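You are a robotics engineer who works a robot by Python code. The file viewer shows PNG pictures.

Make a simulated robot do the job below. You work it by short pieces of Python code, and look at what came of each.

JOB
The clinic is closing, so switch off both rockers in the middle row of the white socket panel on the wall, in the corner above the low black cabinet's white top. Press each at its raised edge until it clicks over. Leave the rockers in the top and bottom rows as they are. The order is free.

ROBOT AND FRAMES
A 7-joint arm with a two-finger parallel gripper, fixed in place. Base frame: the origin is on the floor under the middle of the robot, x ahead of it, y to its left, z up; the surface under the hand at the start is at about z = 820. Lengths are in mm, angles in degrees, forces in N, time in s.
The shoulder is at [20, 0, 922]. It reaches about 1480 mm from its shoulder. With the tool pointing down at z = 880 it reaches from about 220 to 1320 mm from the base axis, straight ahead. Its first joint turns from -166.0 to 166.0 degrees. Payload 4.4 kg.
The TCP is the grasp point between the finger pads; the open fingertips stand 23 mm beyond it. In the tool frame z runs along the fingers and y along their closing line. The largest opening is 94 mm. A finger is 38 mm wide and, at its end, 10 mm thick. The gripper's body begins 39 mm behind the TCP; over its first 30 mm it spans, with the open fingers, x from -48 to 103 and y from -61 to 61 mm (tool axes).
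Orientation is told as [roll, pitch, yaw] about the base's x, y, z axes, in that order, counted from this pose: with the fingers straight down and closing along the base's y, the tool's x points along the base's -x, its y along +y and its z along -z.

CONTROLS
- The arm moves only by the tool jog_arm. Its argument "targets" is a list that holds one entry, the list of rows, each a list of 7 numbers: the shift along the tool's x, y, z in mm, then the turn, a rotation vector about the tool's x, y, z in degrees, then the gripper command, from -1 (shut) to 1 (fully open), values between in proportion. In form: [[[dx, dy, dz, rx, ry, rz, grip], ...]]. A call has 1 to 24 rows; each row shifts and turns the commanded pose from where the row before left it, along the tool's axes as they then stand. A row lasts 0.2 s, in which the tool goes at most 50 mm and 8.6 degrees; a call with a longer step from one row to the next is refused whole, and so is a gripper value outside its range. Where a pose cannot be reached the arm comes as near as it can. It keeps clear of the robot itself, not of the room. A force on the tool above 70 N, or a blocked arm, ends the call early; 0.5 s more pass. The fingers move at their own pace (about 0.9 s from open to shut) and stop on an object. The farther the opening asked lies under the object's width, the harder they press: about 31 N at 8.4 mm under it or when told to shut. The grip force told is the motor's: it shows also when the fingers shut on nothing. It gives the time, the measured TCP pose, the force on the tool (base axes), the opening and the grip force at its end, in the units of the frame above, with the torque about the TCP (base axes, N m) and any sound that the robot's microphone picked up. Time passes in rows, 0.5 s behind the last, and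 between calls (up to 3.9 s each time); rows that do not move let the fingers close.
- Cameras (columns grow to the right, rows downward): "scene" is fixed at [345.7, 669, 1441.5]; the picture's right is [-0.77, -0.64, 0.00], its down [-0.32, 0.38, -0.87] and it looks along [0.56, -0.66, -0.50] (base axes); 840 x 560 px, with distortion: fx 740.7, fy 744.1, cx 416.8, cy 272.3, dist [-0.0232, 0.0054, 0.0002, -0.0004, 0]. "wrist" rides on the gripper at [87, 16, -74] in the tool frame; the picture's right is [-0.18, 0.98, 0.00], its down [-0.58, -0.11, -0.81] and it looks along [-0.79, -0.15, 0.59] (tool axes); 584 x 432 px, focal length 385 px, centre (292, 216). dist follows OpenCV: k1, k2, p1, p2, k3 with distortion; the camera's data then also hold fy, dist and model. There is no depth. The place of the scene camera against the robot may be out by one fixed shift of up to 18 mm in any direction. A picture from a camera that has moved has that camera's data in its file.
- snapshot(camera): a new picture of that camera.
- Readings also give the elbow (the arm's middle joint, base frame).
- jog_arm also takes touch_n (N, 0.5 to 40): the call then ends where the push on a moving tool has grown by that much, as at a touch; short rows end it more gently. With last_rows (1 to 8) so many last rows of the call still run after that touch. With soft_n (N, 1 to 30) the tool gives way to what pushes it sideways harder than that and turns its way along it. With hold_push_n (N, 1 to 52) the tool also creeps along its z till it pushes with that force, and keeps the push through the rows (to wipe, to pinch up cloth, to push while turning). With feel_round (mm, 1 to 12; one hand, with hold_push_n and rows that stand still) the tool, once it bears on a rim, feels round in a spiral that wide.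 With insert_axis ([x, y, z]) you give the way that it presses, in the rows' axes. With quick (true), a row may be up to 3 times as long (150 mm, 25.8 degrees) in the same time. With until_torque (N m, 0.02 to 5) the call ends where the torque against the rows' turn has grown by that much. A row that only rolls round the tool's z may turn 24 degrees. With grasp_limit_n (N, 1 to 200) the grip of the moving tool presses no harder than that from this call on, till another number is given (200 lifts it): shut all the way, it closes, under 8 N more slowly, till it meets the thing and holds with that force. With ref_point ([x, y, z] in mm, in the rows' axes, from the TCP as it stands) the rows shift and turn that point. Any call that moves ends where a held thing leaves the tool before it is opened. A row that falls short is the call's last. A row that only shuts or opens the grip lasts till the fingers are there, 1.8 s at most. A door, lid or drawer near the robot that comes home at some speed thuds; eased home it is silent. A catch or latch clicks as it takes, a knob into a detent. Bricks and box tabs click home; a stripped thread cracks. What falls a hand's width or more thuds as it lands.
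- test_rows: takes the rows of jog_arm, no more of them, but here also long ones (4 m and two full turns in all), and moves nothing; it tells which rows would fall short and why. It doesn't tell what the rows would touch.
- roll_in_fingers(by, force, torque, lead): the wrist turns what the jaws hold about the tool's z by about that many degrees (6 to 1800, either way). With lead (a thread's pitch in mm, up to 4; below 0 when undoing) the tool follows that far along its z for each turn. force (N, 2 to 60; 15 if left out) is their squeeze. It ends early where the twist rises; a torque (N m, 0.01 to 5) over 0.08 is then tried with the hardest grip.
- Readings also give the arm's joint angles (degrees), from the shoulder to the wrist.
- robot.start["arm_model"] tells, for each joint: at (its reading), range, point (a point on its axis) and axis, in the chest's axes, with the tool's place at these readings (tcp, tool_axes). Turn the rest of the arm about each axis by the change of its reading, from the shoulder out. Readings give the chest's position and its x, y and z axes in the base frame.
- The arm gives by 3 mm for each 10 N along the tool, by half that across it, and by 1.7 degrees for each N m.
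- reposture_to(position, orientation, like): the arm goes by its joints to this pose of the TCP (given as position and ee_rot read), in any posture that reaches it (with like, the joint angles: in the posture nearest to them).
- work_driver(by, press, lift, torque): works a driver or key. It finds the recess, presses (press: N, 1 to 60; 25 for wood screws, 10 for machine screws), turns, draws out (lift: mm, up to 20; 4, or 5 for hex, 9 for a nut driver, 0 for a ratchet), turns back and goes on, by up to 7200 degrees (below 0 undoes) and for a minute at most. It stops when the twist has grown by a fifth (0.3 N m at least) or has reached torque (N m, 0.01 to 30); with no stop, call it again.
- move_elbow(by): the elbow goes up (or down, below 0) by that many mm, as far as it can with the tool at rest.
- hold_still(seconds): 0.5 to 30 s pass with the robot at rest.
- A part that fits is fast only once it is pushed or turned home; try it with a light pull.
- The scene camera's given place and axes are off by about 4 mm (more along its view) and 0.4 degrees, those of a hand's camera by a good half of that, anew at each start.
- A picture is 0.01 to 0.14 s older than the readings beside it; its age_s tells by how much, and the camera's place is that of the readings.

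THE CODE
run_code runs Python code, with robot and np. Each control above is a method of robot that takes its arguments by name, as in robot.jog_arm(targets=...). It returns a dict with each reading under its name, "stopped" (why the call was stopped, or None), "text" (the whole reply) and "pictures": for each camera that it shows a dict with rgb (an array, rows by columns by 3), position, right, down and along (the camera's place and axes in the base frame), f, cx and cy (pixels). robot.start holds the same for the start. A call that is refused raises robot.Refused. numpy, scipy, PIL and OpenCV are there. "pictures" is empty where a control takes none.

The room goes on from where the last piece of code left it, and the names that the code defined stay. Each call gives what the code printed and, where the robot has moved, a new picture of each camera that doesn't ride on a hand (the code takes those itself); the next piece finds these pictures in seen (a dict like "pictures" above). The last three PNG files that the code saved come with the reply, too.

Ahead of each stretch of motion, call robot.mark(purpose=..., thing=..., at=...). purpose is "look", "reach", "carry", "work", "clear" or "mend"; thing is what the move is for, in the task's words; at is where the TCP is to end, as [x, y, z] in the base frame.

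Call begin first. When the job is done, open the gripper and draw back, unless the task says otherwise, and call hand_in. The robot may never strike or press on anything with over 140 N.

Request:
begin()

```text
The code runs in /workdir/runs/start0.
time_s: 0.0
position: [696.0, 281.5, 1122.1]
ee_rot: [0.1, 0.0, 0.0]
contact_force: [-0.4, 0.0, -0.2]
moment: [0.01, -0.02, 0.01]
opening: 93.7
grasp_force: 0.1
joint angles: [-22.6, 4.2, 12.2, 103.8, 0.0, 59.7, 22.7]
elbow: [171.8, 66.5, 1570.5]
chest position: [0.0, 0.6, 921.5]
chest axes: [[1.0, 0.0, 0.0], [0.0, 1.0, 0.0], [0.0, 0.0, 1.0]]
at 0 s; pictures: scene
```

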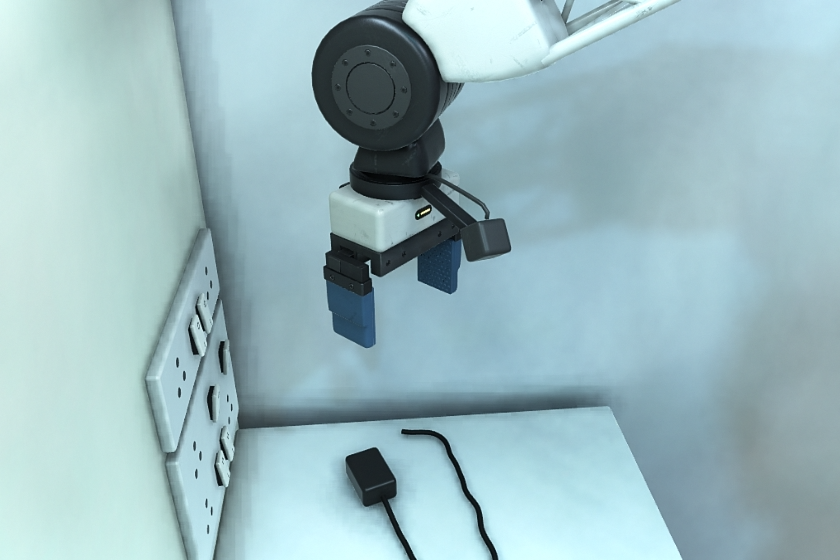

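```python
from PIL import Image
import cv2
print({k:v for k,v in robot.start.items() if k not in('pictures',)})
s=robot.snapshot(camera='scene'); w=robot.snapshot(camera='wrist')
S0=s['pictures']['scene']; W0=w['pictures']['wrist']
for p in (S0,W0): print({k:v for k,v in p.items() if k!='rgb'})
Image.fromarray(W0['rgb']).resize((1168,864),Image.LANCZOS).save('w0.png')
Image.fromarray(S0['rgb'][210:560,120:280]).resize((640,1400),Image.LANCZOS).save('s0.png')
```

```text
{'stopped': None, 'text': 'time_s: 0.0\nposition: [696.0, 281.5, 1122.1]\nee_rot: [0.1, 0.0, 0.0]\ncontact_force: [-0.4, 0.0, -0.2]\nmoment: [0.01, -0.02, 0.01]\nopening: 93.7\ngrasp_force: 0.1\njoint angles: [-22.6, 4.2, 12.2, 103.8, 0.0, 59.7, 22.7]\nelbow: [171.8, 66.5, 1570.5]\nchest position: [0.0, 0.6, 921.5]\nchest axes: [[1.0, 0.0, 0.0], [0.0, 1.0, 0.0], [0.0, 0.0, 1.0]]', 'time_s': 0.0, 'position': [696.0, 281.5, 1122.1], 'ee_rot': [0.1, 0.0, 0.0], 'contact_force': [-0.4, 0.0, -0.2], 'moment': [0.01, -0.02, 0.01], 'opening': 93.7, 'grasp_force': 0.1, 'joint angles': [-22.6, 4.2, 12.2, 103.8, 0.0, 59.7, 22.7], 'elbow': [171.8, 66.5, 1570.5], 'chest position': [0.0, 0.6, 921.5], 'chest axes': [[1.0, 0.0, 0.0], [0.0, 1.0, 0.0], [0.0, 0.0, 1.0]], 'arm_model': {'at': [-22.63, 4.19, 12.2, 103.81, 0.0, 59.66, 22.66], 'range': [[-164.0, 164.0], [-84.0, 118.0], [-26.0, 95.0], [2.0, 147.0], [-164.0, 164.0], [-115.0, 115.0], [-172.0, 172.0]], 'point': [[20.0, 0.0, -221.9], [20.0, 0.0, 0.0], [42.8, 9.5, 337.1], [174.2, 64.3, 647.6], [356.2, 140.2, 589.4], [694.7, 281.3, 376.0], [694.9, 281.4, 306.0]], 'axis': [[0.0, 0.0, -1.0], [-0.3848, 0.923, 0.0], [-0.3848, 0.923, 0.0], [-0.3848, 0.923, 0.0], [0.7978, 0.3326, -0.5029], [-0.3848, 0.923, 0.0], [0.0023, 0.001, -1.0]], 'slides': [False, False, False, False,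 False, False, False], 'tcp': [695.1, 281.5, 199.0], 'tool_axes': [[-1.0, 0.0004, -0.0023], [0.0004, 1.0, 0.001], [0.0023, 0.001, -1.0]]}}
{'position': array([ 345.7,  669. , 1441.5]), 'right': array([-0.7667, -0.642 ,  0.    ]), 'down': array([-0.3212,  0.3836, -0.8658]), 'along': array([ 0.5559, -0.6638, -0.5003]), 'f': 740.7, 'cx': 416.8, 'cy': 272.3, 'fy': 744.1, 'dist': array([-0.0232,  0.0054,  0.0002, -0.0004,  0.    ]), 'model': 'radial', 'age_s': 0.104}
{'position': array([ 607.6,  298.5, 1194.6]), 'right': array([0.1834, 0.983 , 0.003 ]), 'down': array([ 0.58  , -0.1107,  0.807 ]), 'along': array([ 0.7937, -0.1463, -0.5904]), 'f': 385.0, 'cx': 292.0, 'cy': 216.0, 'age_s': 0.08}
at 0 s; pictures: w0.png, s0.png
```

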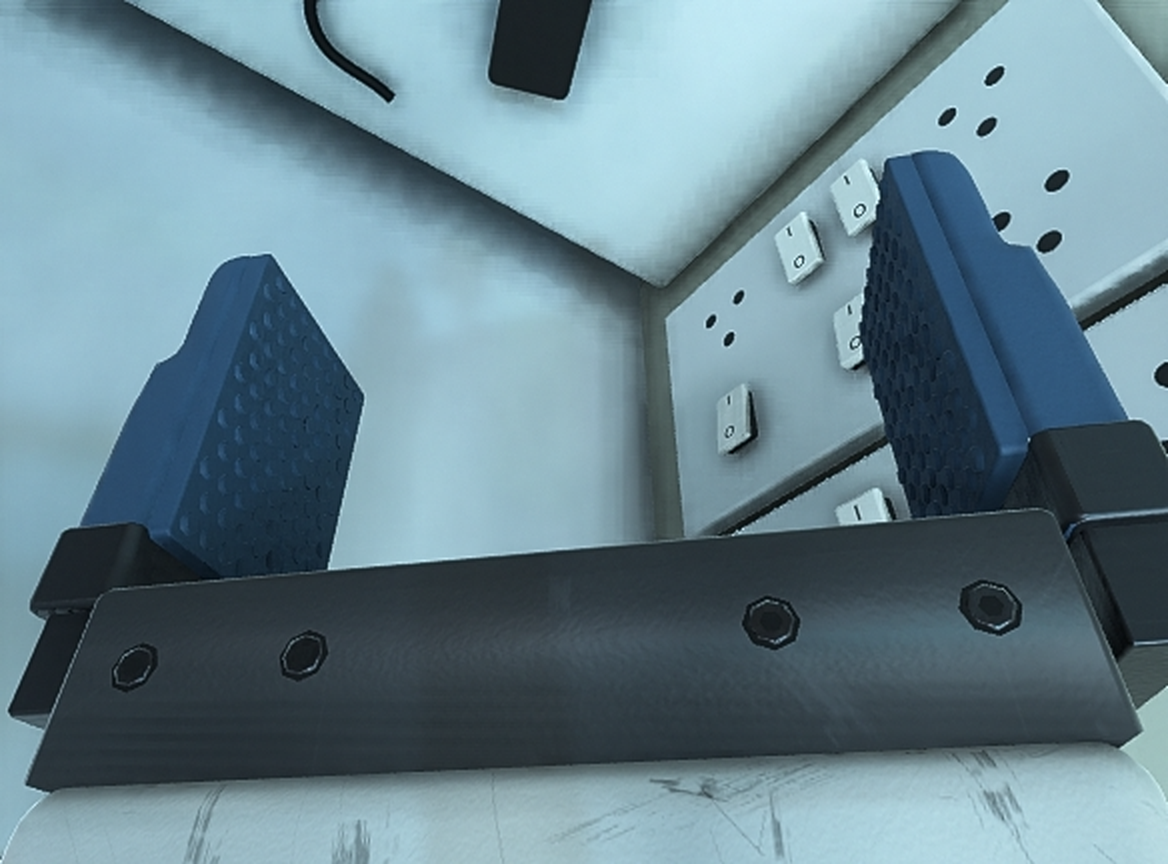

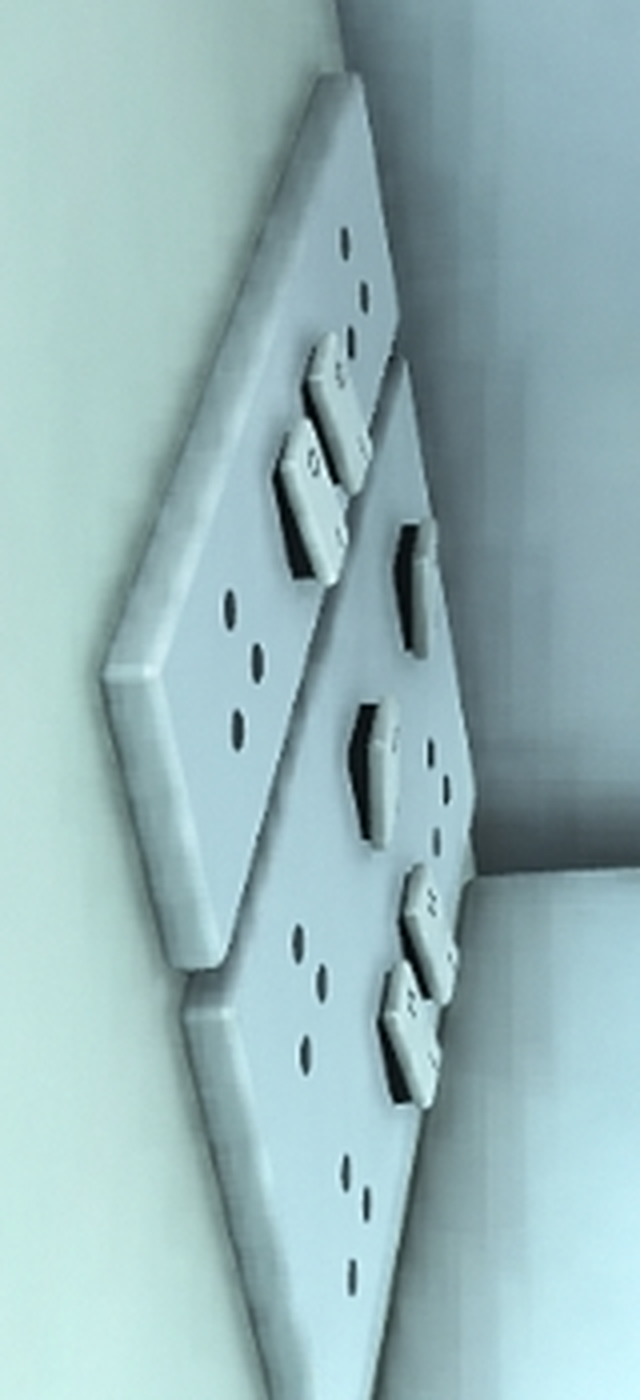

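```python
def ray(p,u,v):
    fy=p.get('fy',p['f'])
    K=np.array([[p['f'],0,p['cx']],[0,fy,p['cy']],[0,0,1]])
    d=p.get('dist',np.zeros(5))
    x,y=cv2.undistortPoints(np.array([[[u,v]]],float),K,np.array(d,float))[0,0]
    r=p['right']*x+p['down']*y+p['along']
    return np.array(p['position'],float), r/np.linalg.norm(r)
def tri(obs):
    A=np.zeros((3,3));b=np.zeros(3);rs=[]
    for p,u,v in obs:
        o,r=ray(p,u,v);M=np.eye(3)-np.outer(r,r);A+=M;b+=M@o;rs.append((o,M))
    X=np.linalg.solve(A,b)
    return X,[float(np.linalg.norm(M@(X-o))) for o,M in rs]
def proj(p,X):
    X=np.atleast_2d(X)-p['position']
    c=np.stack([X@p['right'],X@p['down'],X@p['along']],1)
    K=np.array([[p['f'],0,p['cx']],[0,p.get('fy',p['f']),p['cy']],[0,0,1]])
    return cv2.projectPoints(c,np.zeros(3),np.zeros(3),K,np.array(p.get('dist',np.zeros(5)),float))[0][:,0]
def sc(u,v): return (S0,120+(u+.5)/4-.5,210+(v+.5)/4-.5)
def wc(u,v): return (W0,(u+.5)/2-.5,(v+.5)/2-.5)
F={'h_far_a':(sc(431,753),wc(728,339)),'h_far_a2':(sc(431,753),wc(711,321)),'h_far_b':(sc(446,790),wc(739,297)),'h_far_c':(sc(437,842),wc(728,339)),'h_far_c2':(sc(437,842),wc(739,297)),'h_far_b2':(sc(446,790),wc(711,321)),
'nb_top':(sc(346,1173),wc(987,126)),'nb_b':(sc(367,1204),wc(947,116)),'nb_c':(sc(352,1277),wc(994,75)),
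'nm_top':(sc(298,943),wc(1049,241)),'nm_b':(sc(322,984),wc(1001,221)),'nm_c':(sc(306,1055),wc(1057,180)),
'O_b_far':(sc(432,903),wc(799,261)),'O_b_near':(sc(412,1003),wc(859,210)),'corner':(sc(476,820),wc(667,320)),'midfar':(sc(430,585),wc(733,420)),'midnearO':(sc(395,740),wc(855,343)),
'cable':((S0,403,432),wc(391,97))}
for k,o in F.items():
    X,e=tri(o);print(k,X.round(1),np.round(e,1))
Image.fromarray(W0['rgb'][60:280,320:480]).resize((960,1320),Image.BICUBIC).save('w0.png')
```

```text
h_far_a [909.  318.6 920.3] [0.5 0.5]
h_far_a2 [916.4 311.5 906.2] [4.8 4.8]
h_far_b [889.6 325.7 917.4] [4.3 4.3]
h_far_c [916.4 320.4 898.7] [11.5 11.5]
h_far_c2 [900.3 326.8 899.5] [0.8 0.8]
h_far_b2 [916.  311.5 899.1] [0.6 0.6]
nb_top [806.3 423.1 918.1] [1.2 1.2]
nb_b [814.  415.3 896.1] [1.3 1.3]
nb_c [799.1 430.7 895.6] [1.3 1.3]
nm_top [806.5 422.7 987.6] [0.3 0.3]
nm_b [813.5 415.4 966.2] [0.7 0.7]
nm_c [798.8 430.5 965.6] [0.8 0.8]
O_b_far [864.7 353.3 917. ] [0.9 0.9]
O_b_near [840.6 378.2 916. ] [0.9 0.9]
corner [944.5 287.  860.7] [4.7 4.7]
midfar [902.3 314.7 977.5] [0.3 0.3]
midnearO [851.  363.8 983.8] [0.4 0.4]
cable [793.  165.7 834.4] [3.6 3.6]
at 0 s; pictures: w0.png
```

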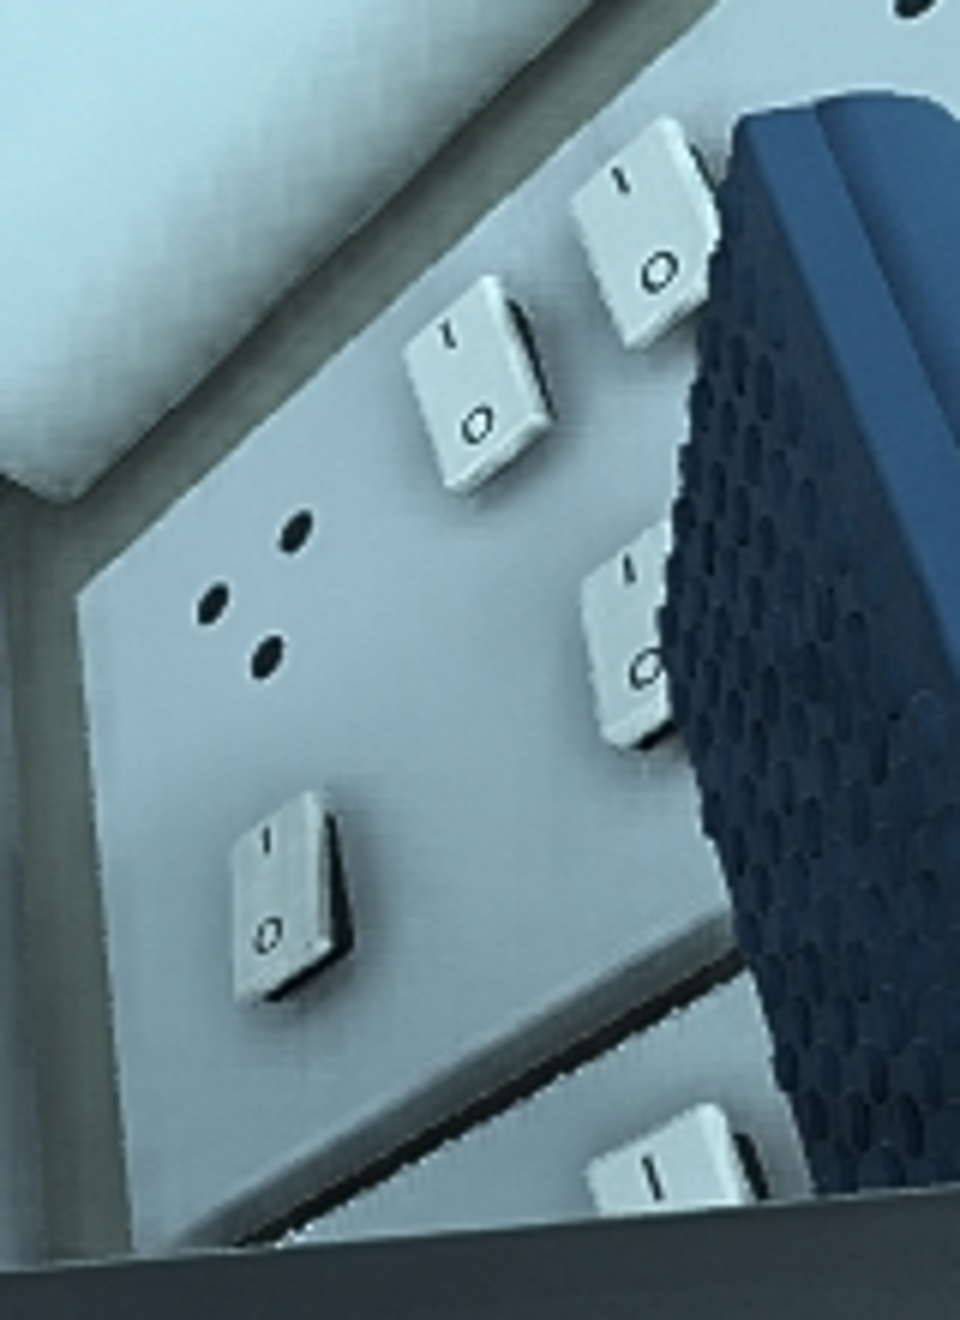

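```python
H=np.array([tri(F[k])[0] for k in ['h_far_a','h_far_c2','h_far_b2','nb_top','nb_b','nb_c','nm_top','nm_b','nm_c']])
c=H.mean(0);u,s_,vt=np.linalg.svd(H[:,:2]-c[:2]);n=np.r_[vt[1],0];n*=np.sign(n[0])
rt=np.array([n[1],-n[0],0]);up=np.array([0,0,1.]);d0=c@n
print(n,np.degrees(np.arctan2(n[1],n[0])),d0,(H@n-d0).round(1))
def pf(X): return np.array([X@rt,X@n-d0,X[2]])
def onplane(p,u,v,nn,d):
    o,r=ray(p,u,v);return o+r*(d-o@nn)/(r@nn)
for k,o in F.items(): print(k,pf(tri(o)[0]).round(1))
X,e=tri([sc(470,880),wc(660,288)]);print('table corner',pf(X),e)
for z in (820,830):
  print(z,'scene edge',[pf(onplane(S0,u,v,up,z)).round(0) for u,v in [(240,429),(420,418),(609,406),(681,559)]])
  print(z,'wrist edge',[pf(onplane(*wc(u,v),up,z)).round(0) for u,v in [(660,288),(400,150),(125,0),(958,0)]])
for dd in (8,12):
  print('wall corner scene',[pf(onplane(S0,u,v,n,d0+dd)).round(0) for u,v in [(172,0),(190,130),(204,215)]])
  print('wall corner wrist',[pf(onplane(*wc(u,v),n,d0+dd)).round(0) for u,v in [(643,300),(648,420),(655,535)]])
print('plate edge',[pf(onplane(*wc(u,v),n,d0)).round(0) for u,v in [(667,320),(684,535),(1100,0)]])
def rect(p,dd,r0,r1,z0,z1,k=4):
    rr,zz=np.meshgrid(np.arange(r0,r1,1/k),np.arange(z1,z0,-1/k))
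    X=rr[...,None]*rt+zz[...,None]*up+(d0+dd)*n
    Y=X-p['position'];x=(Y@p['right'])/(Y@p['along']);y=(Y@p['down'])/(Y@p['along'])
    D=p.get('dist',np.zeros(5));r2=x*x+y*y;g=1+D[0]*r2+D[1]*r2*r2
    xd=x*g+2*D[2]*x*y+D[3]*(r2+2*x*x);yd=y*g+D[2]*(r2+2*y*y)+2*D[3]*x*y
    return cv2.remap(p['rgb'],(xd*p['f']+p['cx']).astype('f4'),(yd*p.get('fy',p['f'])+p['cy']).astype('f4'),cv2.INTER_CUBIC)
Image.fromarray(rect(W0,0,220,500,830,1120)).save('r0.png')
Image.fromarray(S0['rgb'][0:360,280:560]).resize((840,1080),Image.LANCZOS).save('s1.png')
```

```text
[0.71370069 0.7004508  0.        ] 44.46318309068527 871.7586661538783 [ 0.1 -0.3  0.2  0.   0.1  0.3 -0.1 -0.2 -0.1]
h_far_a [4.093e+02 1.000e-01 9.203e+02]
h_far_a2 [4.196e+02 5.000e-01 9.062e+02]
h_far_b [390.7  -8.8 917.4]
h_far_c [413.2   6.7 898.7]
h_far_c2 [ 3.973e+02 -3.000e-01  8.995e+02]
h_far_b2 [4.192e+02 2.000e-01 8.991e+02]
nb_top [262.8   0.  918.1]
nb_b [2.737e+02 1.000e-01 8.961e+02]
nb_c [2.523e+02 3.000e-01 8.956e+02]
nm_top [ 2.632e+02 -1.000e-01  9.876e+02]
nm_b [ 2.733e+02 -2.000e-01  9.662e+02]
nm_c [ 2.522e+02 -1.000e-01  9.656e+02]
O_b_far [353.5  -7.2 917. ]
O_b_near [318.9  -6.9 916. ]
corner [456.8   3.3 860.7]
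midfar [407.4  -7.3 977.5]
midnearO [336.4  -9.6 983.8]
cable [ 437.2 -189.7  834.4]
table corner [466.69475896   9.14766737 825.18372129] [1.5488791490911114, 1.548879149091233]
820 scene edge [array([472.,   6., 820.]), array([ 474., -217.,  820.]), array([ 478., -460.,  820.]), array([ 242., -462.,  820.])]
820 wrist edge [array([472.,  14., 820.]), array([ 474., -168.,  820.]), array([ 474., -306.,  820.]), array([252.,  13., 820.])]
830 scene edge [array([460.,   3., 830.]), array([ 463., -216.,  830.]), array([ 466., -455.,  830.]), array([ 234., -457.,  830.])]
830 wrist edge [array([465.,   8., 830.]), array([ 467., -170.,  830.]), array([ 467., -304.,  830.]), array([251.,   6., 830.])]
wall corner scene [array([ 475.,    8., 1321.]), array([ 467.,    8., 1203.]), array([ 470.,    8., 1111.])]
wall corner wrist [array([482.,   8., 826.]), array([485.,   8., 923.]), array([486.,   8., 999.])]
wall corner scene [array([ 492.,   12., 1318.]), array([ 484.,   12., 1197.]), array([ 487.,   12., 1103.])]
wall corner wrist [array([487.,  12., 819.]), array([490.,  12., 918.]), array([490.,  12., 995.])]
plate edge [array([453.,   0., 872.]), array([ 455.,    0., 1015.]), array([214.,   0., 905.])]
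at 0 s; pictures: r0.png, s1.png
```

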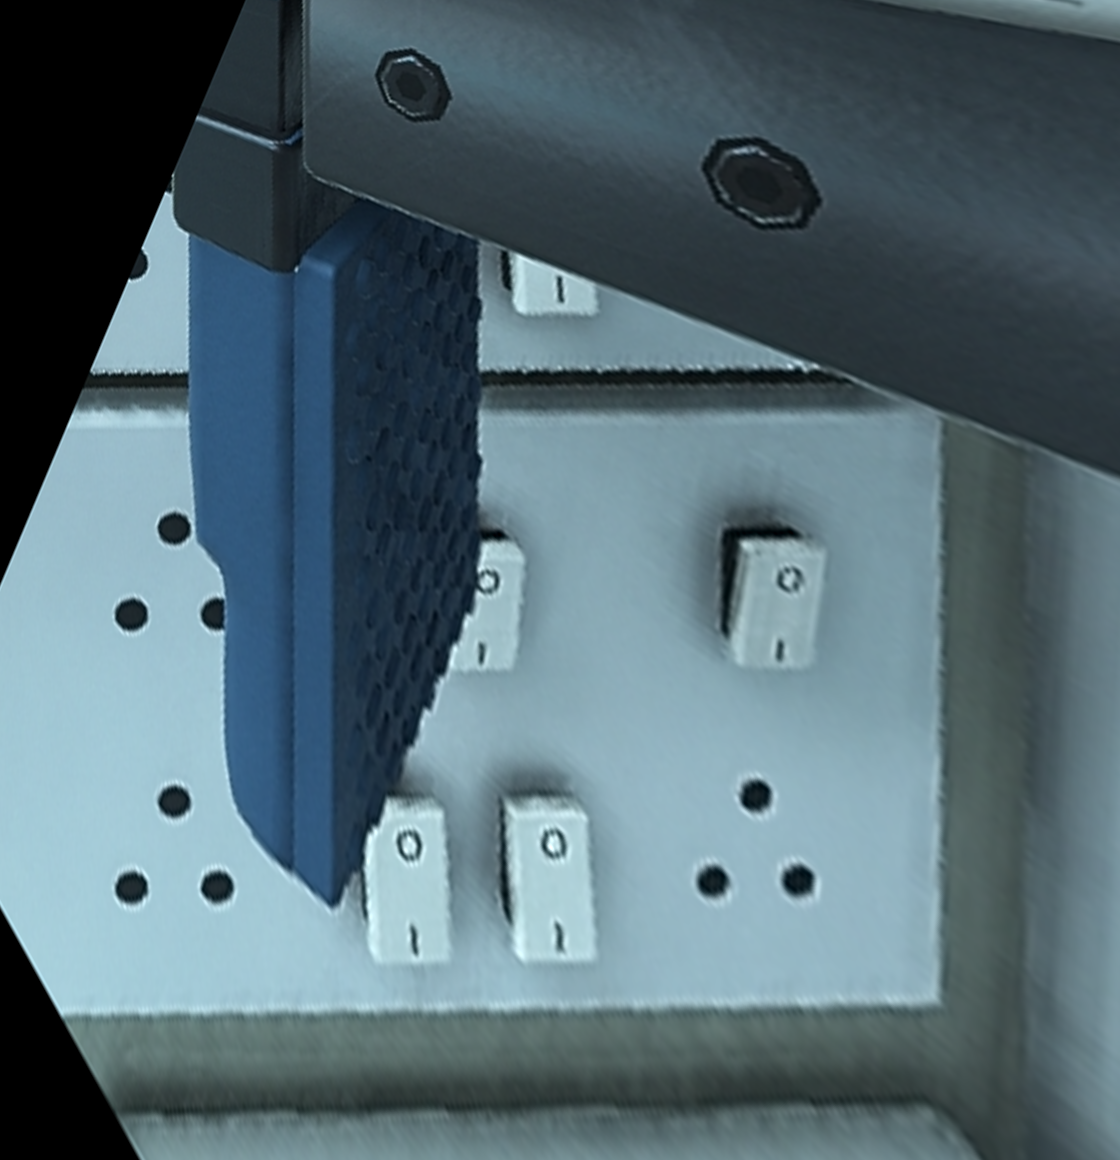

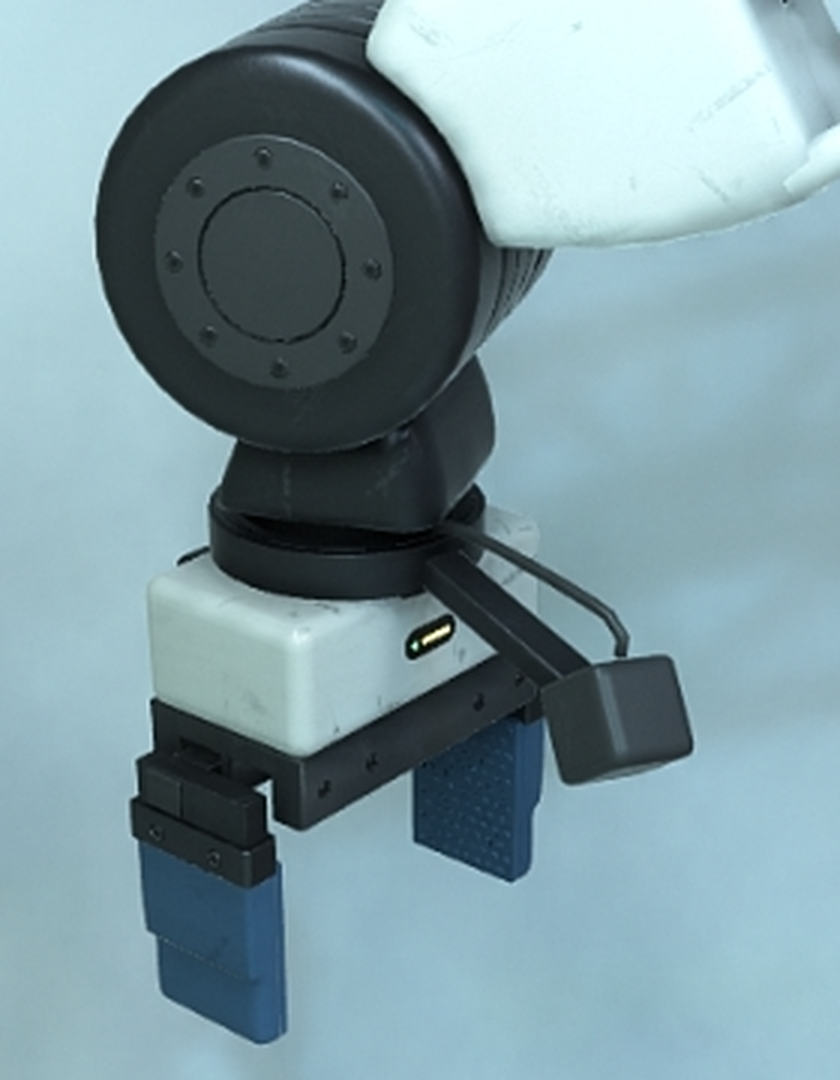

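```python
from scipy.spatial.transform import Rotation as Rot, Slerp
np.set_printoptions(suppress=True,precision=2)
R0=np.diag([-1.,1,-1])
def Rof(e): return Rot.from_euler('xyz',e,degrees=True).as_matrix()@R0
P=np.array(robot.start['position']);R=Rof(robot.start['ee_rot'])
pts=np.array([[x,y,23] for x in(-19,19) for y in(-56.85,-46.85,46.85,56.85)])
def overlay(p,Xs,box,k,name):
    x0,y0,x1,y1=box
    im=np.array(Image.fromarray(p['rgb'][y0:y1,x0:x1]).resize(((x1-x0)*k,(y1-y0)*k),Image.BICUBIC))
    if len(Xs):
      for u,v in proj(p,np.array(Xs,float)):
        cv2.drawMarker(im,(int(round((u-x0+.5)*k-.5)),int(round((v-y0+.5)*k-.5))),(255,0,0),cv2.MARKER_CROSS,10,1)
    Image.fromarray(im).save(name)
overlay(S0,P+pts@R.T,(310,210,480,360),6,'a.png')
overlay(W0,P+pts@R.T,(0,0,584,432),2,'b.png')
for k,o in {'Rfinger +x':((S0,280+(514+.5)/3-.5,(882+.5)/3-.5),wc(271,255)),'Rfinger -x':((S0,280+(413+.5)/3-.5,(840+.5)/3-.5),wc(364,397)),'Lfinger +x':((S0,280+(287+.5)/3-.5,(1033+.5)/3-.5),wc(885,158)),'rail L':((S0,280+(303+.5)/3-.5,(830+.5)/3-.5),wc(1050,510))}.items():
    X,e=tri(o);print(k,R.T@(X-P),e)
```

```text
Rfinger +x [ 31.63 -35.37   5.59] [1.7410514251749862, 1.7410514251749185]
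Rfinger -x [ -5.25 -38.23   9.02] [0.5992187584091724, 0.5992187584090564]
Lfinger +x [21.02 45.41 18.31] [0.6046260674393639, 0.6046260674392319]
rail L [ 28.2   43.75 -42.4 ] [1.5296690039944036, 1.529669003994546]
at 0 s; pictures: a.png, b.png
```

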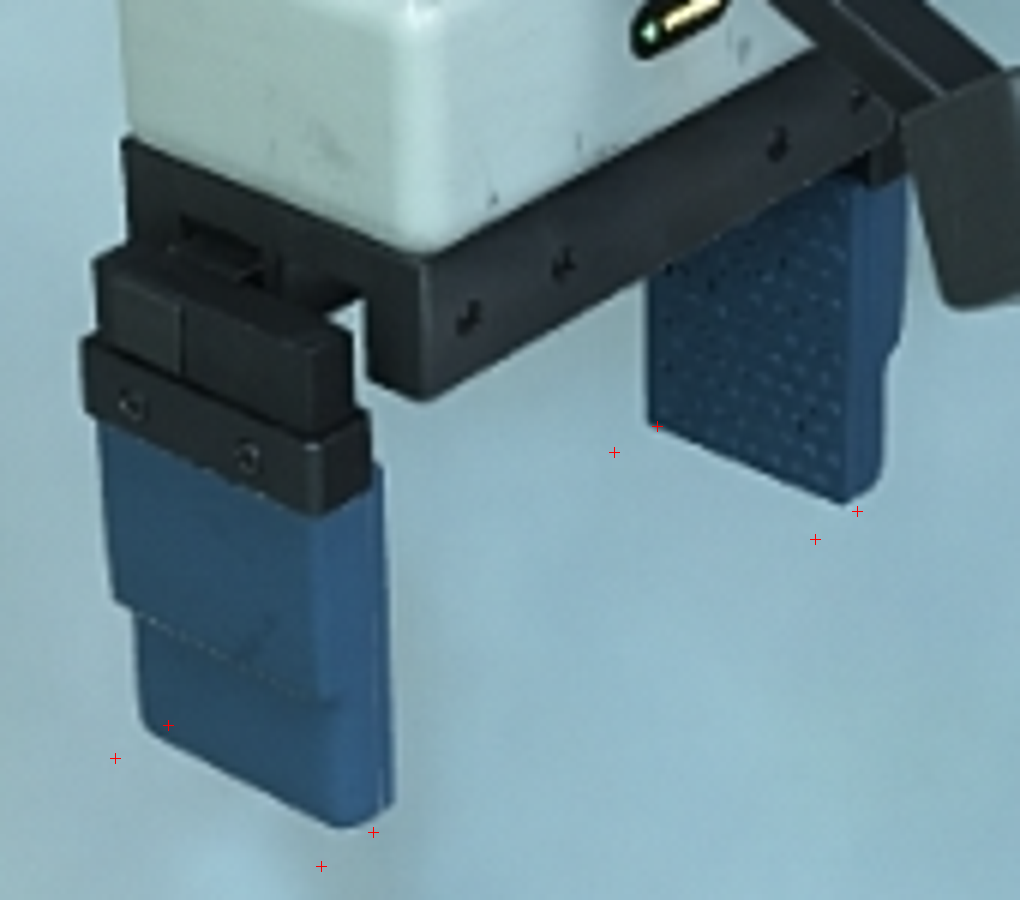

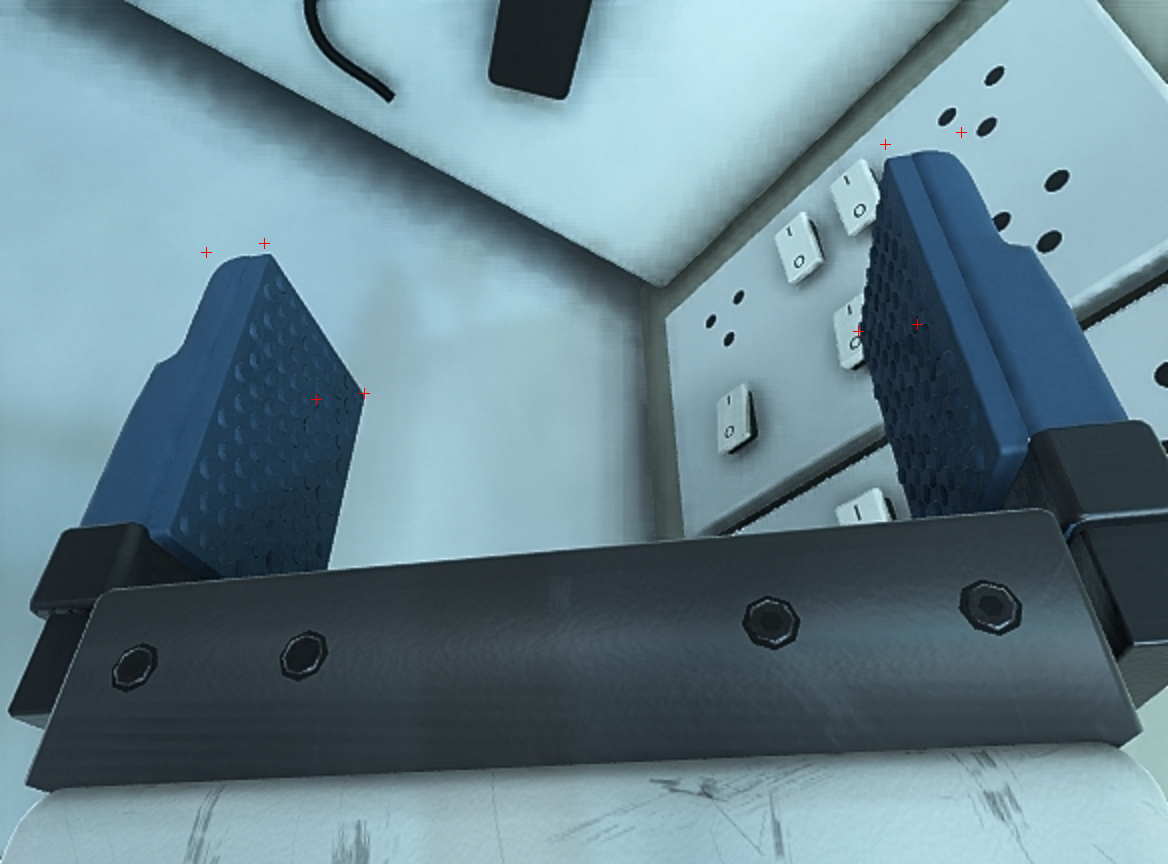

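```python
from scipy.optimize import least_squares
AM=robot.start['arm_model'];CH=np.array(robot.start['chest position'])
def fk(q):
    Rm=np.eye(3);t=np.zeros(3);js=[]
    for a,p,qi,q0 in zip(AM['axis'],AM['point'],q,AM['at']):
        a=np.array(a);a=a/np.linalg.norm(a);p=np.array(p)
        js.append(Rm@p+t+CH)
        Ri=Rot.from_rotvec(a*np.radians(qi-q0)).as_matrix()
        t=t+Rm@(p-Ri@p);Rm=Rm@Ri
    return Rm@np.array(AM['tcp'])+t+CH,Rm@np.array(AM['tool_axes']).T,js
def ik(Pt,Rt,q0):
    def f(q):
        p,r,_=fk(q);return np.r_[p-Pt,Rot.from_matrix(r@Rt.T).as_rotvec()*300,0.01*(q-q0)]
    return least_squares(f,q0).x
def Rtool(az,tilt):
    a,t=np.radians([az,tilt]);z=np.array([np.cos(a)*np.cos(t),np.sin(a)*np.cos(t),-np.sin(t)]);y=np.array([-np.sin(a),np.cos(a),0]);return np.stack([np.cross(y,z),y,z],1)
def wf(r,dn,z): return r*rt+(d0+dn)*n+z*up
def rows_from(P,R,poses,grips):
    rows=[]
    for (p,r),g in zip(poses,grips):
        rows.append([*map(float,R.T@(p-P)),*map(float,np.degrees(Rot.from_matrix(R.T@r).as_rotvec())),float(g)]);P,R=p,r
    return rows
AZ,TILT=30.,22.
RT=Rtool(AZ,TILT);tipc=np.array([-16.5,3,22.5])
P1=wf(336,-50,988)-RT@tipc
N=18;poses=[]
for i in range(1,N+1):
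    s=i/N;s=s*s*(3-2*s)
    p=P+(P1-P)*s;tilt=90+(TILT-90)*s
    pa=np.degrees(np.arctan2(p[1],p[0]-20))
    b=np.clip((40-tilt)/(40-TILT),0,1);b=b*b*(3-2*b)
    az=pa+(AZ-pa)*b
    r=Rtool(az,tilt)@Rot.from_euler('z',22.6*(1-s),degrees=True).as_matrix()
    poses.append((p,r))
q=np.array(AM['at'])
for p,r in poses:
    q=ik(p,r,q);print(pf(p),q,pf(fk(q)[2][5]))
rows=rows_from(P,R,poses,[-1]*N);print(np.array(rows))
print(robot.test_rows(targets=[rows])['text'])
```

```text
[ 287.01 -176.95 1120.84] [-22.56   4.18  12.21 103.77  -0.    59.23  22.36] [ 286.34 -178.7  1297.83]
[ 288.17 -174.39 1117.27] [-22.55   3.98  12.49 104.06  -0.    57.14  21.78] [ 285.51 -181.08 1294.12]
[ 289.98 -170.37 1111.66] [-22.53   3.68  12.93 104.52   0.    53.83  20.88] [ 284.21 -184.8  1287.97]
[ 292.35 -165.11 1104.31] [-22.51   3.3   13.55 105.12   0.01  49.45  19.7 ] [ 282.52 -189.63 1279.33]
[ 295.2  -158.81 1095.51] [-22.49   2.89  14.33 105.84   0.01  44.12  18.29] [ 280.55 -195.27 1268.1 ]
[ 298.41 -151.68 1085.55] [-22.47   2.49  15.27 106.61   0.02  38.    16.69] [ 278.4  -201.41 1254.24]
[ 301.91 -143.93 1074.72] [-22.44   2.14  16.37 107.41   0.03  31.23  14.94] [ 276.21 -207.69 1237.83]
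[ 305.6  -135.77 1063.31] [-22.41   1.9   17.6  108.16   0.05  23.98  13.09] [ 274.12 -213.72 1219.08]
[ 309.38 -127.39 1051.62] [-22.39   1.8   18.96 108.81   0.09  16.44  11.18] [ 272.27 -219.15 1198.35]
[ 313.16 -119.02 1039.92] [-22.36   1.86  20.4  109.32   0.19   8.79   9.21] [ 270.77 -223.69 1176.21]
[ 316.84 -110.85 1028.51] [-22.34   1.87  22.28 109.4    1.37   1.31   6.19] [ 269.69 -227.13 1153.34]
[ 320.34 -103.1  1017.68] [-22.31   2.27  23.73 109.53  -0.43  -5.9    6.26] [ 269.08 -229.42 1130.57]
[ 323.56  -95.97 1007.72] [-21.96   3.13  24.54 109.82  -7.13 -12.73  10.14] [ 272.48 -231.99 1108.8 ]
[326.4  -89.67 998.92] [-21.35   4.12  25.14 109.97 -13.51 -19.04  13.06] [ 279.24 -234.57 1088.97]
[328.78 -84.41 991.57] [-20.81   4.92  25.93 109.79 -16.88 -24.31  13.61] [ 285.51 -236.01 1072.03]
[330.59 -80.4  985.96] [-20.51   5.48  26.71 109.47 -17.82 -28.21  12.81] [ 289.36 -236.31 1058.89]
[331.74 -77.83 982.39] [-20.4    5.81  27.29 109.2  -17.56 -30.59  11.74] [ 290.88 -236.04 1050.43]
[332.15 -76.93 981.13] [-20.38   5.92  27.51 109.1  -17.29 -31.4   11.25] [ 291.18 -235.85 1047.44]
[[-0.93  0.34  1.26 -0.13 -0.56 -0.21 -1.  ]
 [-2.61  0.94  3.61 -0.65 -1.6  -0.56 -1.  ]
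 [-3.94  1.38  5.78 -0.99 -2.52 -0.88 -1.  ]
 [-4.85  1.59  7.83 -1.23 -3.32 -1.16 -1.  ]
 [-5.29  1.59  9.73 -1.38 -4.01 -1.39 -1.  ]
 [-5.24  1.39 11.45 -1.44 -4.58 -1.57 -1.  ]
 [-4.71  1.05 12.89 -1.42 -5.03 -1.71 -1.  ]
 [-3.78  0.64 13.99 -1.33 -5.34 -1.8  -1.  ]
 [-2.54  0.22 14.66 -1.18 -5.52 -1.85 -1.  ]
 [-1.12 -0.15 14.83 -1.   -5.55 -1.85 -1.  ]
 [ 0.32 -0.41 14.5  -0.8  -5.45 -1.81 -1.  ]
 [ 1.62 -0.55 13.66 -0.6  -5.19 -1.73 -1.  ]
 [ 2.64 -0.57 12.37 -1.62 -4.68 -2.51 -1.  ]
 [ 3.24 -0.69 10.69 -2.41 -4.1  -2.79 -1.  ]
 [ 3.37 -0.8   8.68 -1.98 -3.47 -2.19 -1.  ]
 [ 2.99 -0.73  6.43 -1.06 -2.68 -1.38 -1.  ]
 [ 2.11 -0.49  4.   -0.32 -1.72 -0.7  -1.  ]
 [ 0.79 -0.17  1.38 -0.02 -0.61 -0.21 -1.  ]]
every row is in reach
at 0 s; pictures: scene
```

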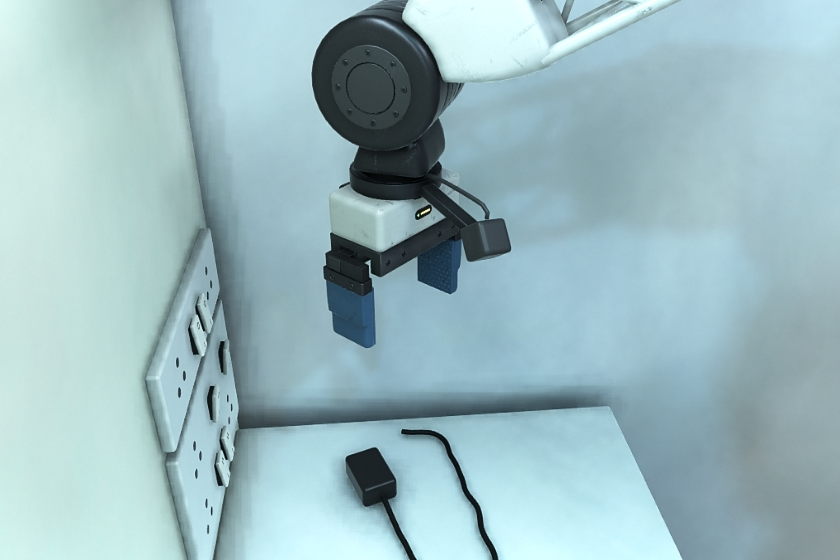

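```python
robot.mark(purpose='reach',thing='left rocker in the middle row of the socket panel',at=[float(v) for v in P1])
r1=robot.jog_arm(targets=[rows]);print(r1['text'],r1['stopped'],P1)
W1=robot.snapshot(camera='wrist')['pictures']['wrist'];S1=robot.snapshot(camera='scene')['pictures']['scene']
overlay(W1,list(H)+[tri(F[k])[0] for k in('O_b_far','O_b_near','midfar','midnearO')],(0,0,584,432),2,'w1.png')
Image.fromarray(rect(W1,0,220,500,830,1120)).save('r1.png')
```

```text
time_s: 4.0
position: [799.6, 319.9, 982.0]
ee_rot: [-0.4, -68.0, 30.1]
contact_force: [0.0, 0.0, 0.0]
moment: [-0.01, 0.06, -0.01]
opening: 0.2
grasp_force: 24.5
joint angles: [-20.5, 5.1, 28.9, 108.4, -16.7, -31.2, 10.7]
elbow: [263.9, 90.2, 1512.2]
joints allow a turn about the tool's z of: [160.0, -180.0]
chest position: [0.0, 0.6, 921.5]
chest axes: [[1.0, 0.0, 0.0], [0.0, 1.0, 0.0], [0.0, 0.0, 1.0]] None [799.92 319.68 981.13]
at 4 s; pictures: scene, w1.png, r1.png
```

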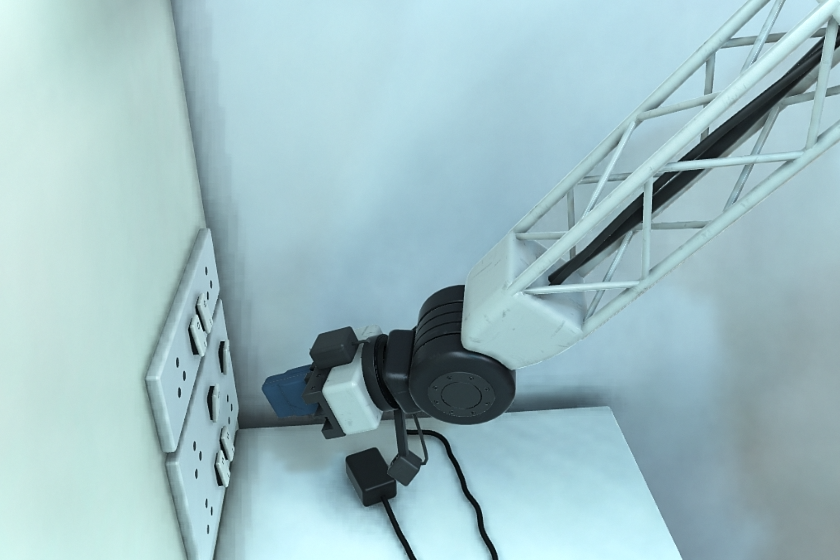

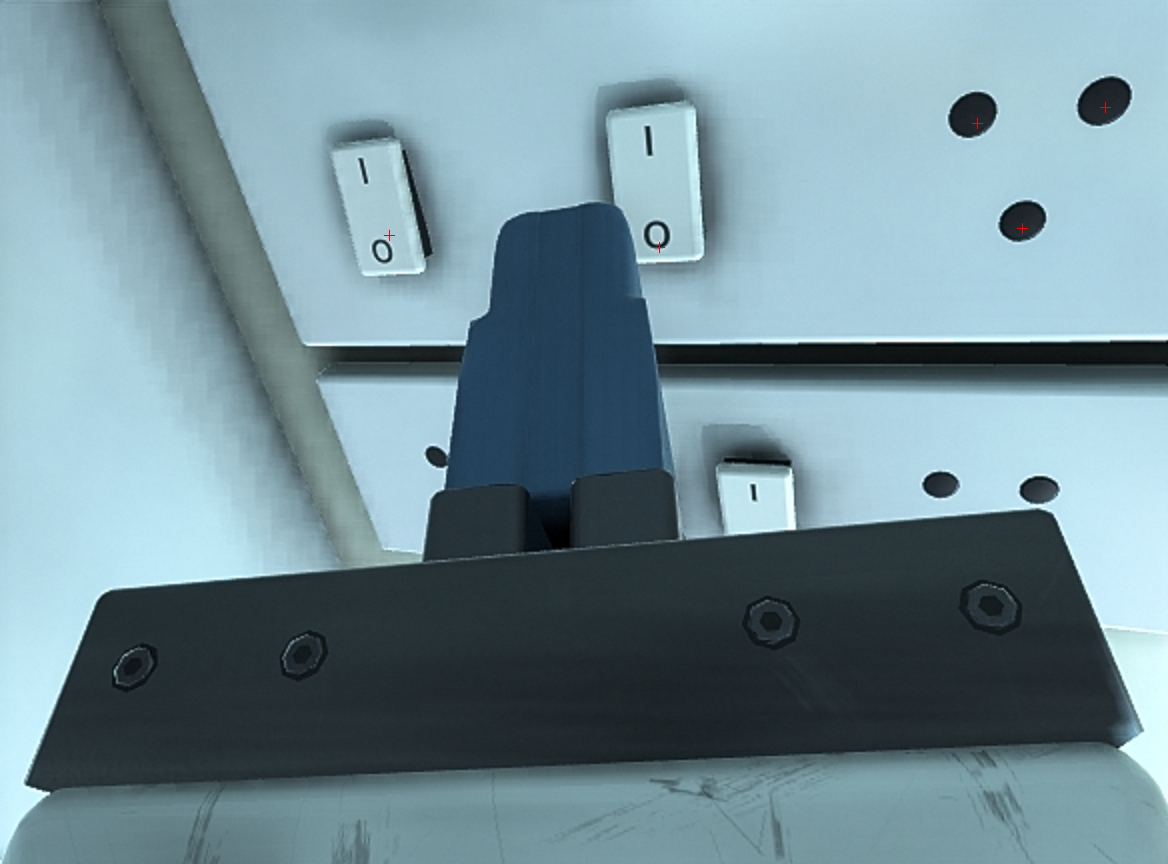

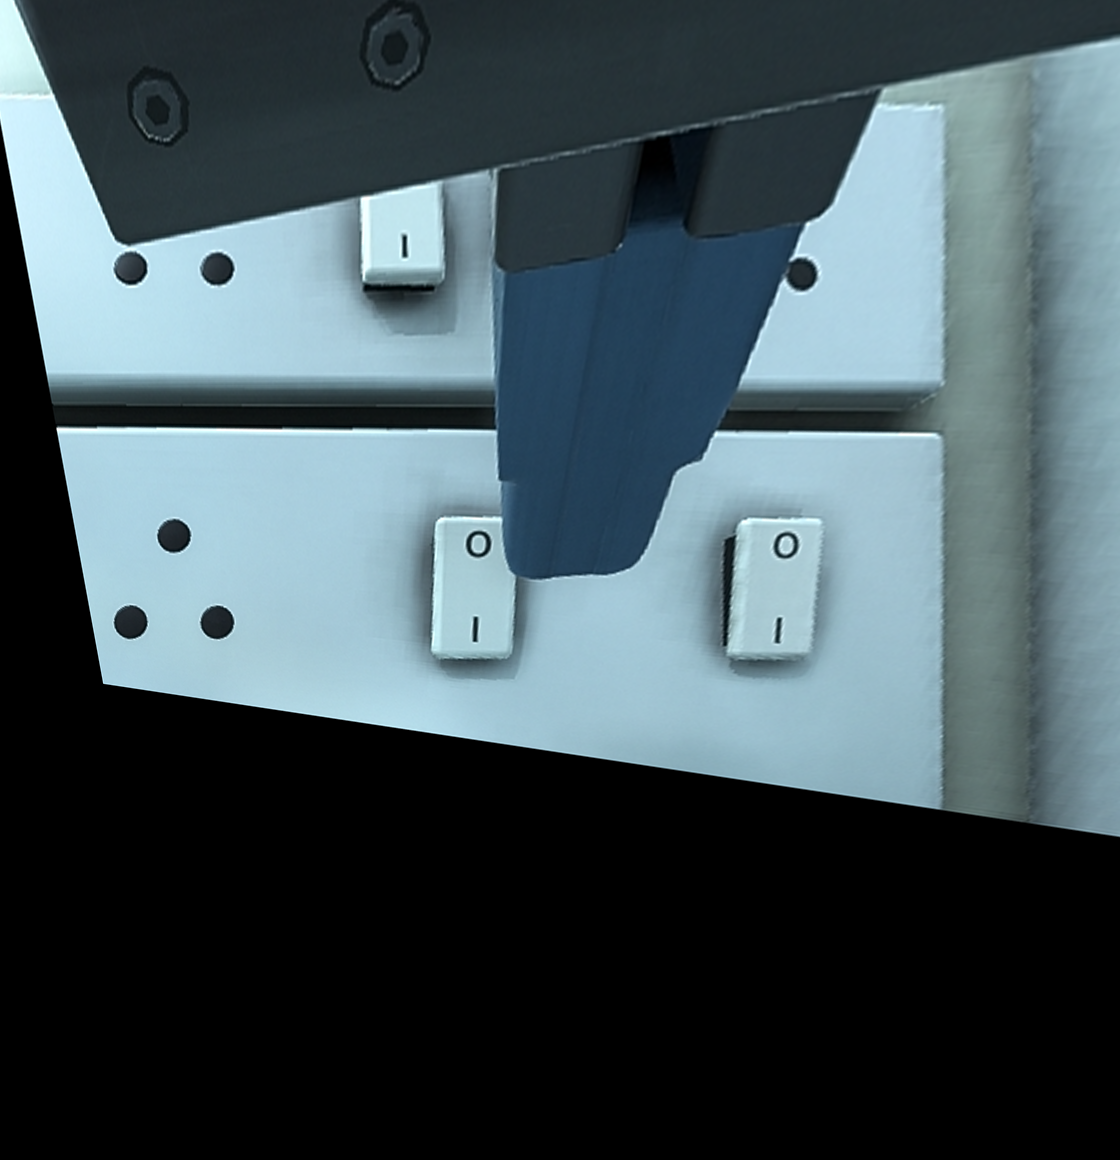

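```python
def w1(u,v): return (W1,(u+.5)/2-.5,(v+.5)/2-.5)
def wz(u,v): return (W0,320+(u+.5)/6-.5,60+(v+.5)/6-.5)
G={'hole top':(wc(1049,241),w1(1022,220)),'hole c':(wc(1057,180),w1(1104,101)),'hole b':(wc(1000,222),w1(972,114)),
'L O':(wz(647,667),w1(657,235)),'L I':(wz(629,570),w1(648,140)),'R O':(wz(267,935),w1(382,251)),'R I':(wz(266,840),w1(362,170)),
'R top right':(wz(237,1000),w1(361,275)),'R top left':(wz(316,945),w1(417,274)),'R bot right':(wz(230,850),w1(332,151)),'R bot left':(wz(308,792),w1(393,143)),
'L bot right':(wz(581,580),w1(607,113))}
for k,o in G.items():
    X,e=tri(o);print(k,pf(X),np.round(e,1))
P=np.array(r1['position']);R=Rof(r1['ee_rot'])
tp=np.array([[x,y,23] for x in(-19,19) for y in(-10,0,10)])
overlay(S1,list(P+tp@R.T)+[tri(o)[0] for o in G.values()],(180,300,400,460),5,'a.png')
overlay(W1,P+tp@R.T,(220,40,380,200),6,'b.png')
print([pf(onplane(*w1(u,v),n,d0+10)) for u,v in[(100,5),(335,555)]])
```

```text
hole top [263.43   1.46 986.52] [0.3 0.3]
hole c [252.51   1.37 964.96] [0.3 0.3]
hole b [274.29   1.95 964.91] [0.2 0.2]
L O [337.38  -7.4  981.84] [0.1 0.1]
L I [337.58  -4.6  961.76] [0.1 0.1]
R O [411.51  -6.73 981.63] [0.1 0.1]
R I [411.59  -4.06 961.5 ] [0.2 0.2]
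R top right [421.01  -5.54 988.17] [0.2 0.2]
R top left [403.07  -6.11 988.47] [0.3 0.3]
R bot right [420.66  -2.16 956.64] [0.3 0.3]
R bot left [402.45  -2.09 956.54] [0.3 0.3]
L bot right [346.34  -2.76 955.59] [0.1 0.1]
[array([487.61,  10.  , 914.95]), array([ 489.97,   10.  , 1109.22])]
at 4 s; pictures: a.png, b.png
```

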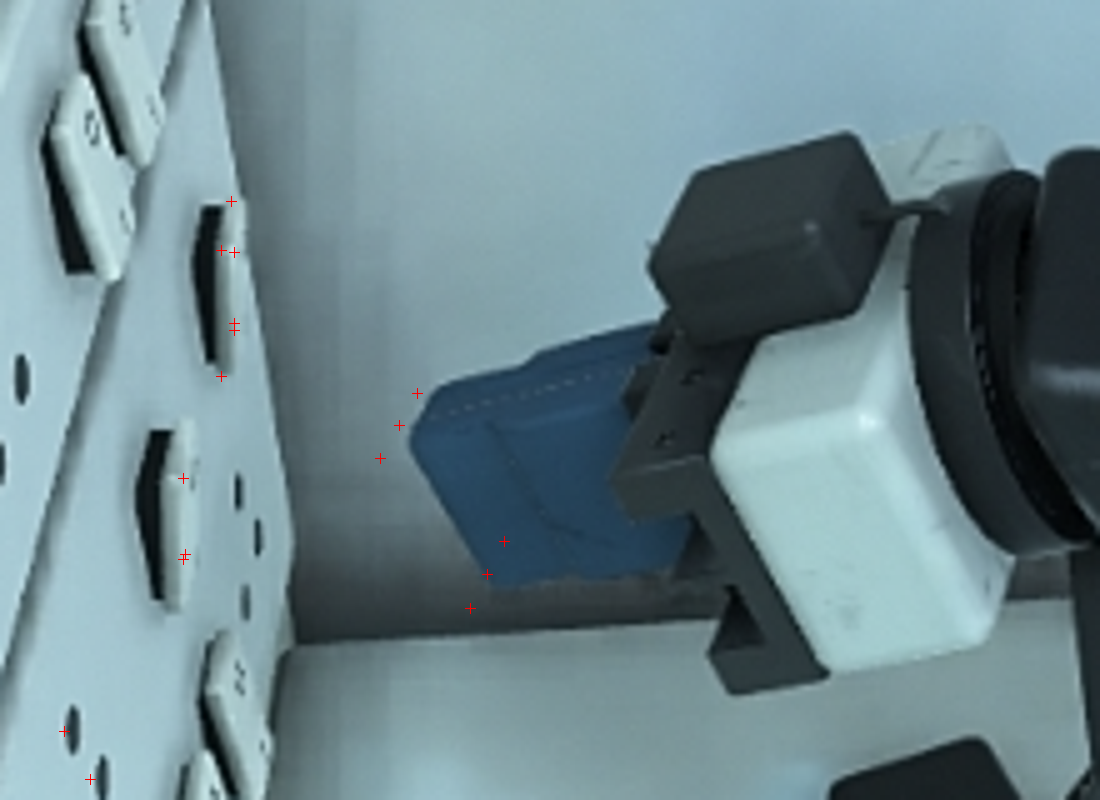

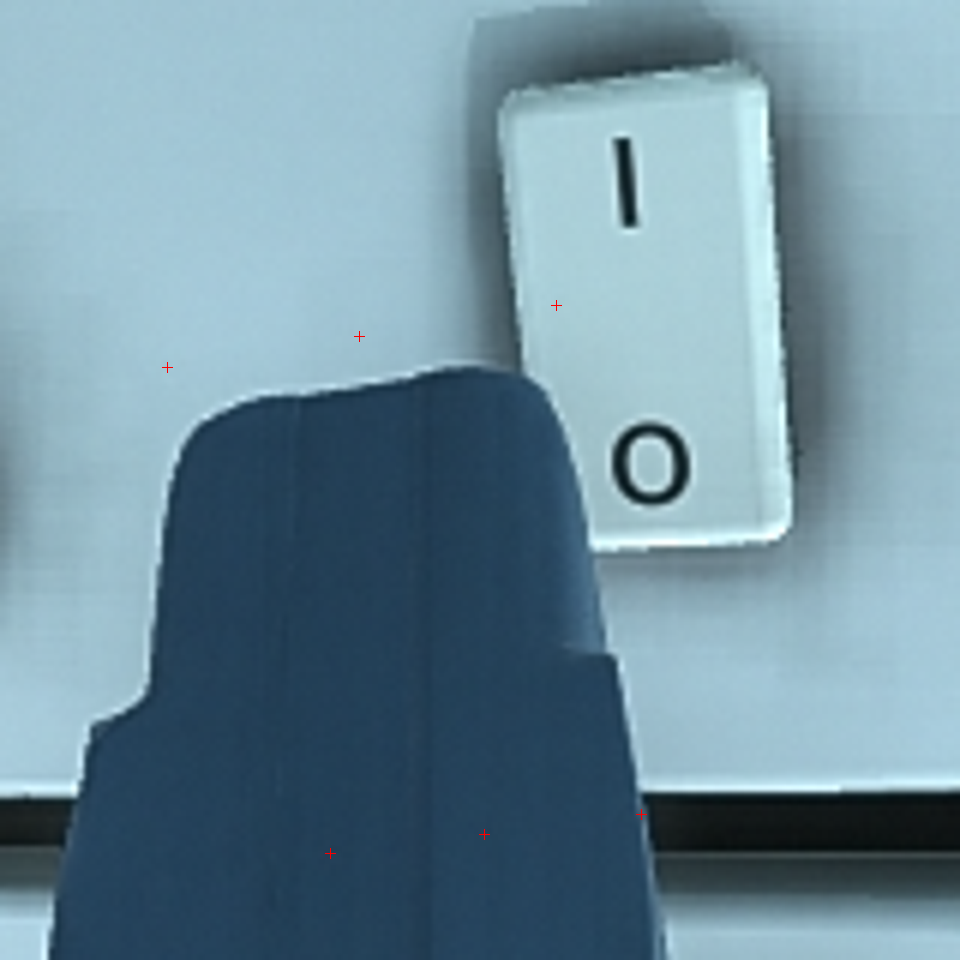

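```python
tipc=np.array([-17.5,6,22.7])
def cur(r): 
    P=np.array(r['position']);R=Rof(r['ee_rot']);return P,R,pf(P+R@tipc)
P,R,t0=cur(r1);print(t0)
tgt=np.array([336.5,0,983.])
ds=list(np.linspace(t0[1],-15,8)[1:])+[-12,-10]+list(np.arange(-8.8,2,1.2))
poses=[]
for d in ds:
    b=np.clip((d-t0[1])/(-15-t0[1]),0,1);t=t0+(tgt-t0)*b
    poses.append((wf(t[0],d,t[2])-R@tipc,R))
rows=rows_from(P,R,poses,[-1]*len(poses));print(len(rows))
robot.mark(purpose='work',thing='left rocker in the middle row of the socket panel',at=[float(v) for v in wf(tgt[0],-4,tgt[2])-R@tipc])
r2=robot.jog_arm(targets=[rows],touch_n=7);print(r2['text'],r2['stopped']);print(cur(r2)[2])
W2=robot.snapshot(camera='wrist')['pictures']['wrist'];S2=robot.snapshot(camera='scene')['pictures']['scene']
overlay(W2,[],(0,0,584,432),2,'w2.png');overlay(S2,[],(160,280,360,500),5,'a.png')
```

```text
[332.97 -48.78 989.71]
19
time_s: 8.2
position: [834.0, 347.7, 973.7]
ee_rot: [-0.3, -68.0, 30.0]
contact_force: [-2.0, -2.0, 1.3]
moment: [0.06, -0.02, 0.02]
opening: 0.2
grasp_force: 24.5
joint angles: [-21.7, 8.7, 28.5, 104.1, -15.0, -29.9, 9.9]
elbow: [293.5, 106.2, 1497.1]
joints allow a turn about the tool's z of: [160.0, -180.0]
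chest position: [0.0, 0.6, 921.5]
chest axes: [[1.0, 0.0, 0.0], [0.0, 1.0, 0.0], [0.0, 0.0, 1.0]]
heard: click
stopped in row 19: the force on the tool changed by as much as was asked; the commanded pose now lies on the row's line, as far along as the tool got stopped in row 19: the force on the tool changed by as much as was asked; the commanded pose now lies on the row's line, as far along as the tool got
[337.23  -4.76 981.41]
at 8 s; pictures: scene, w2.png, a.png
```

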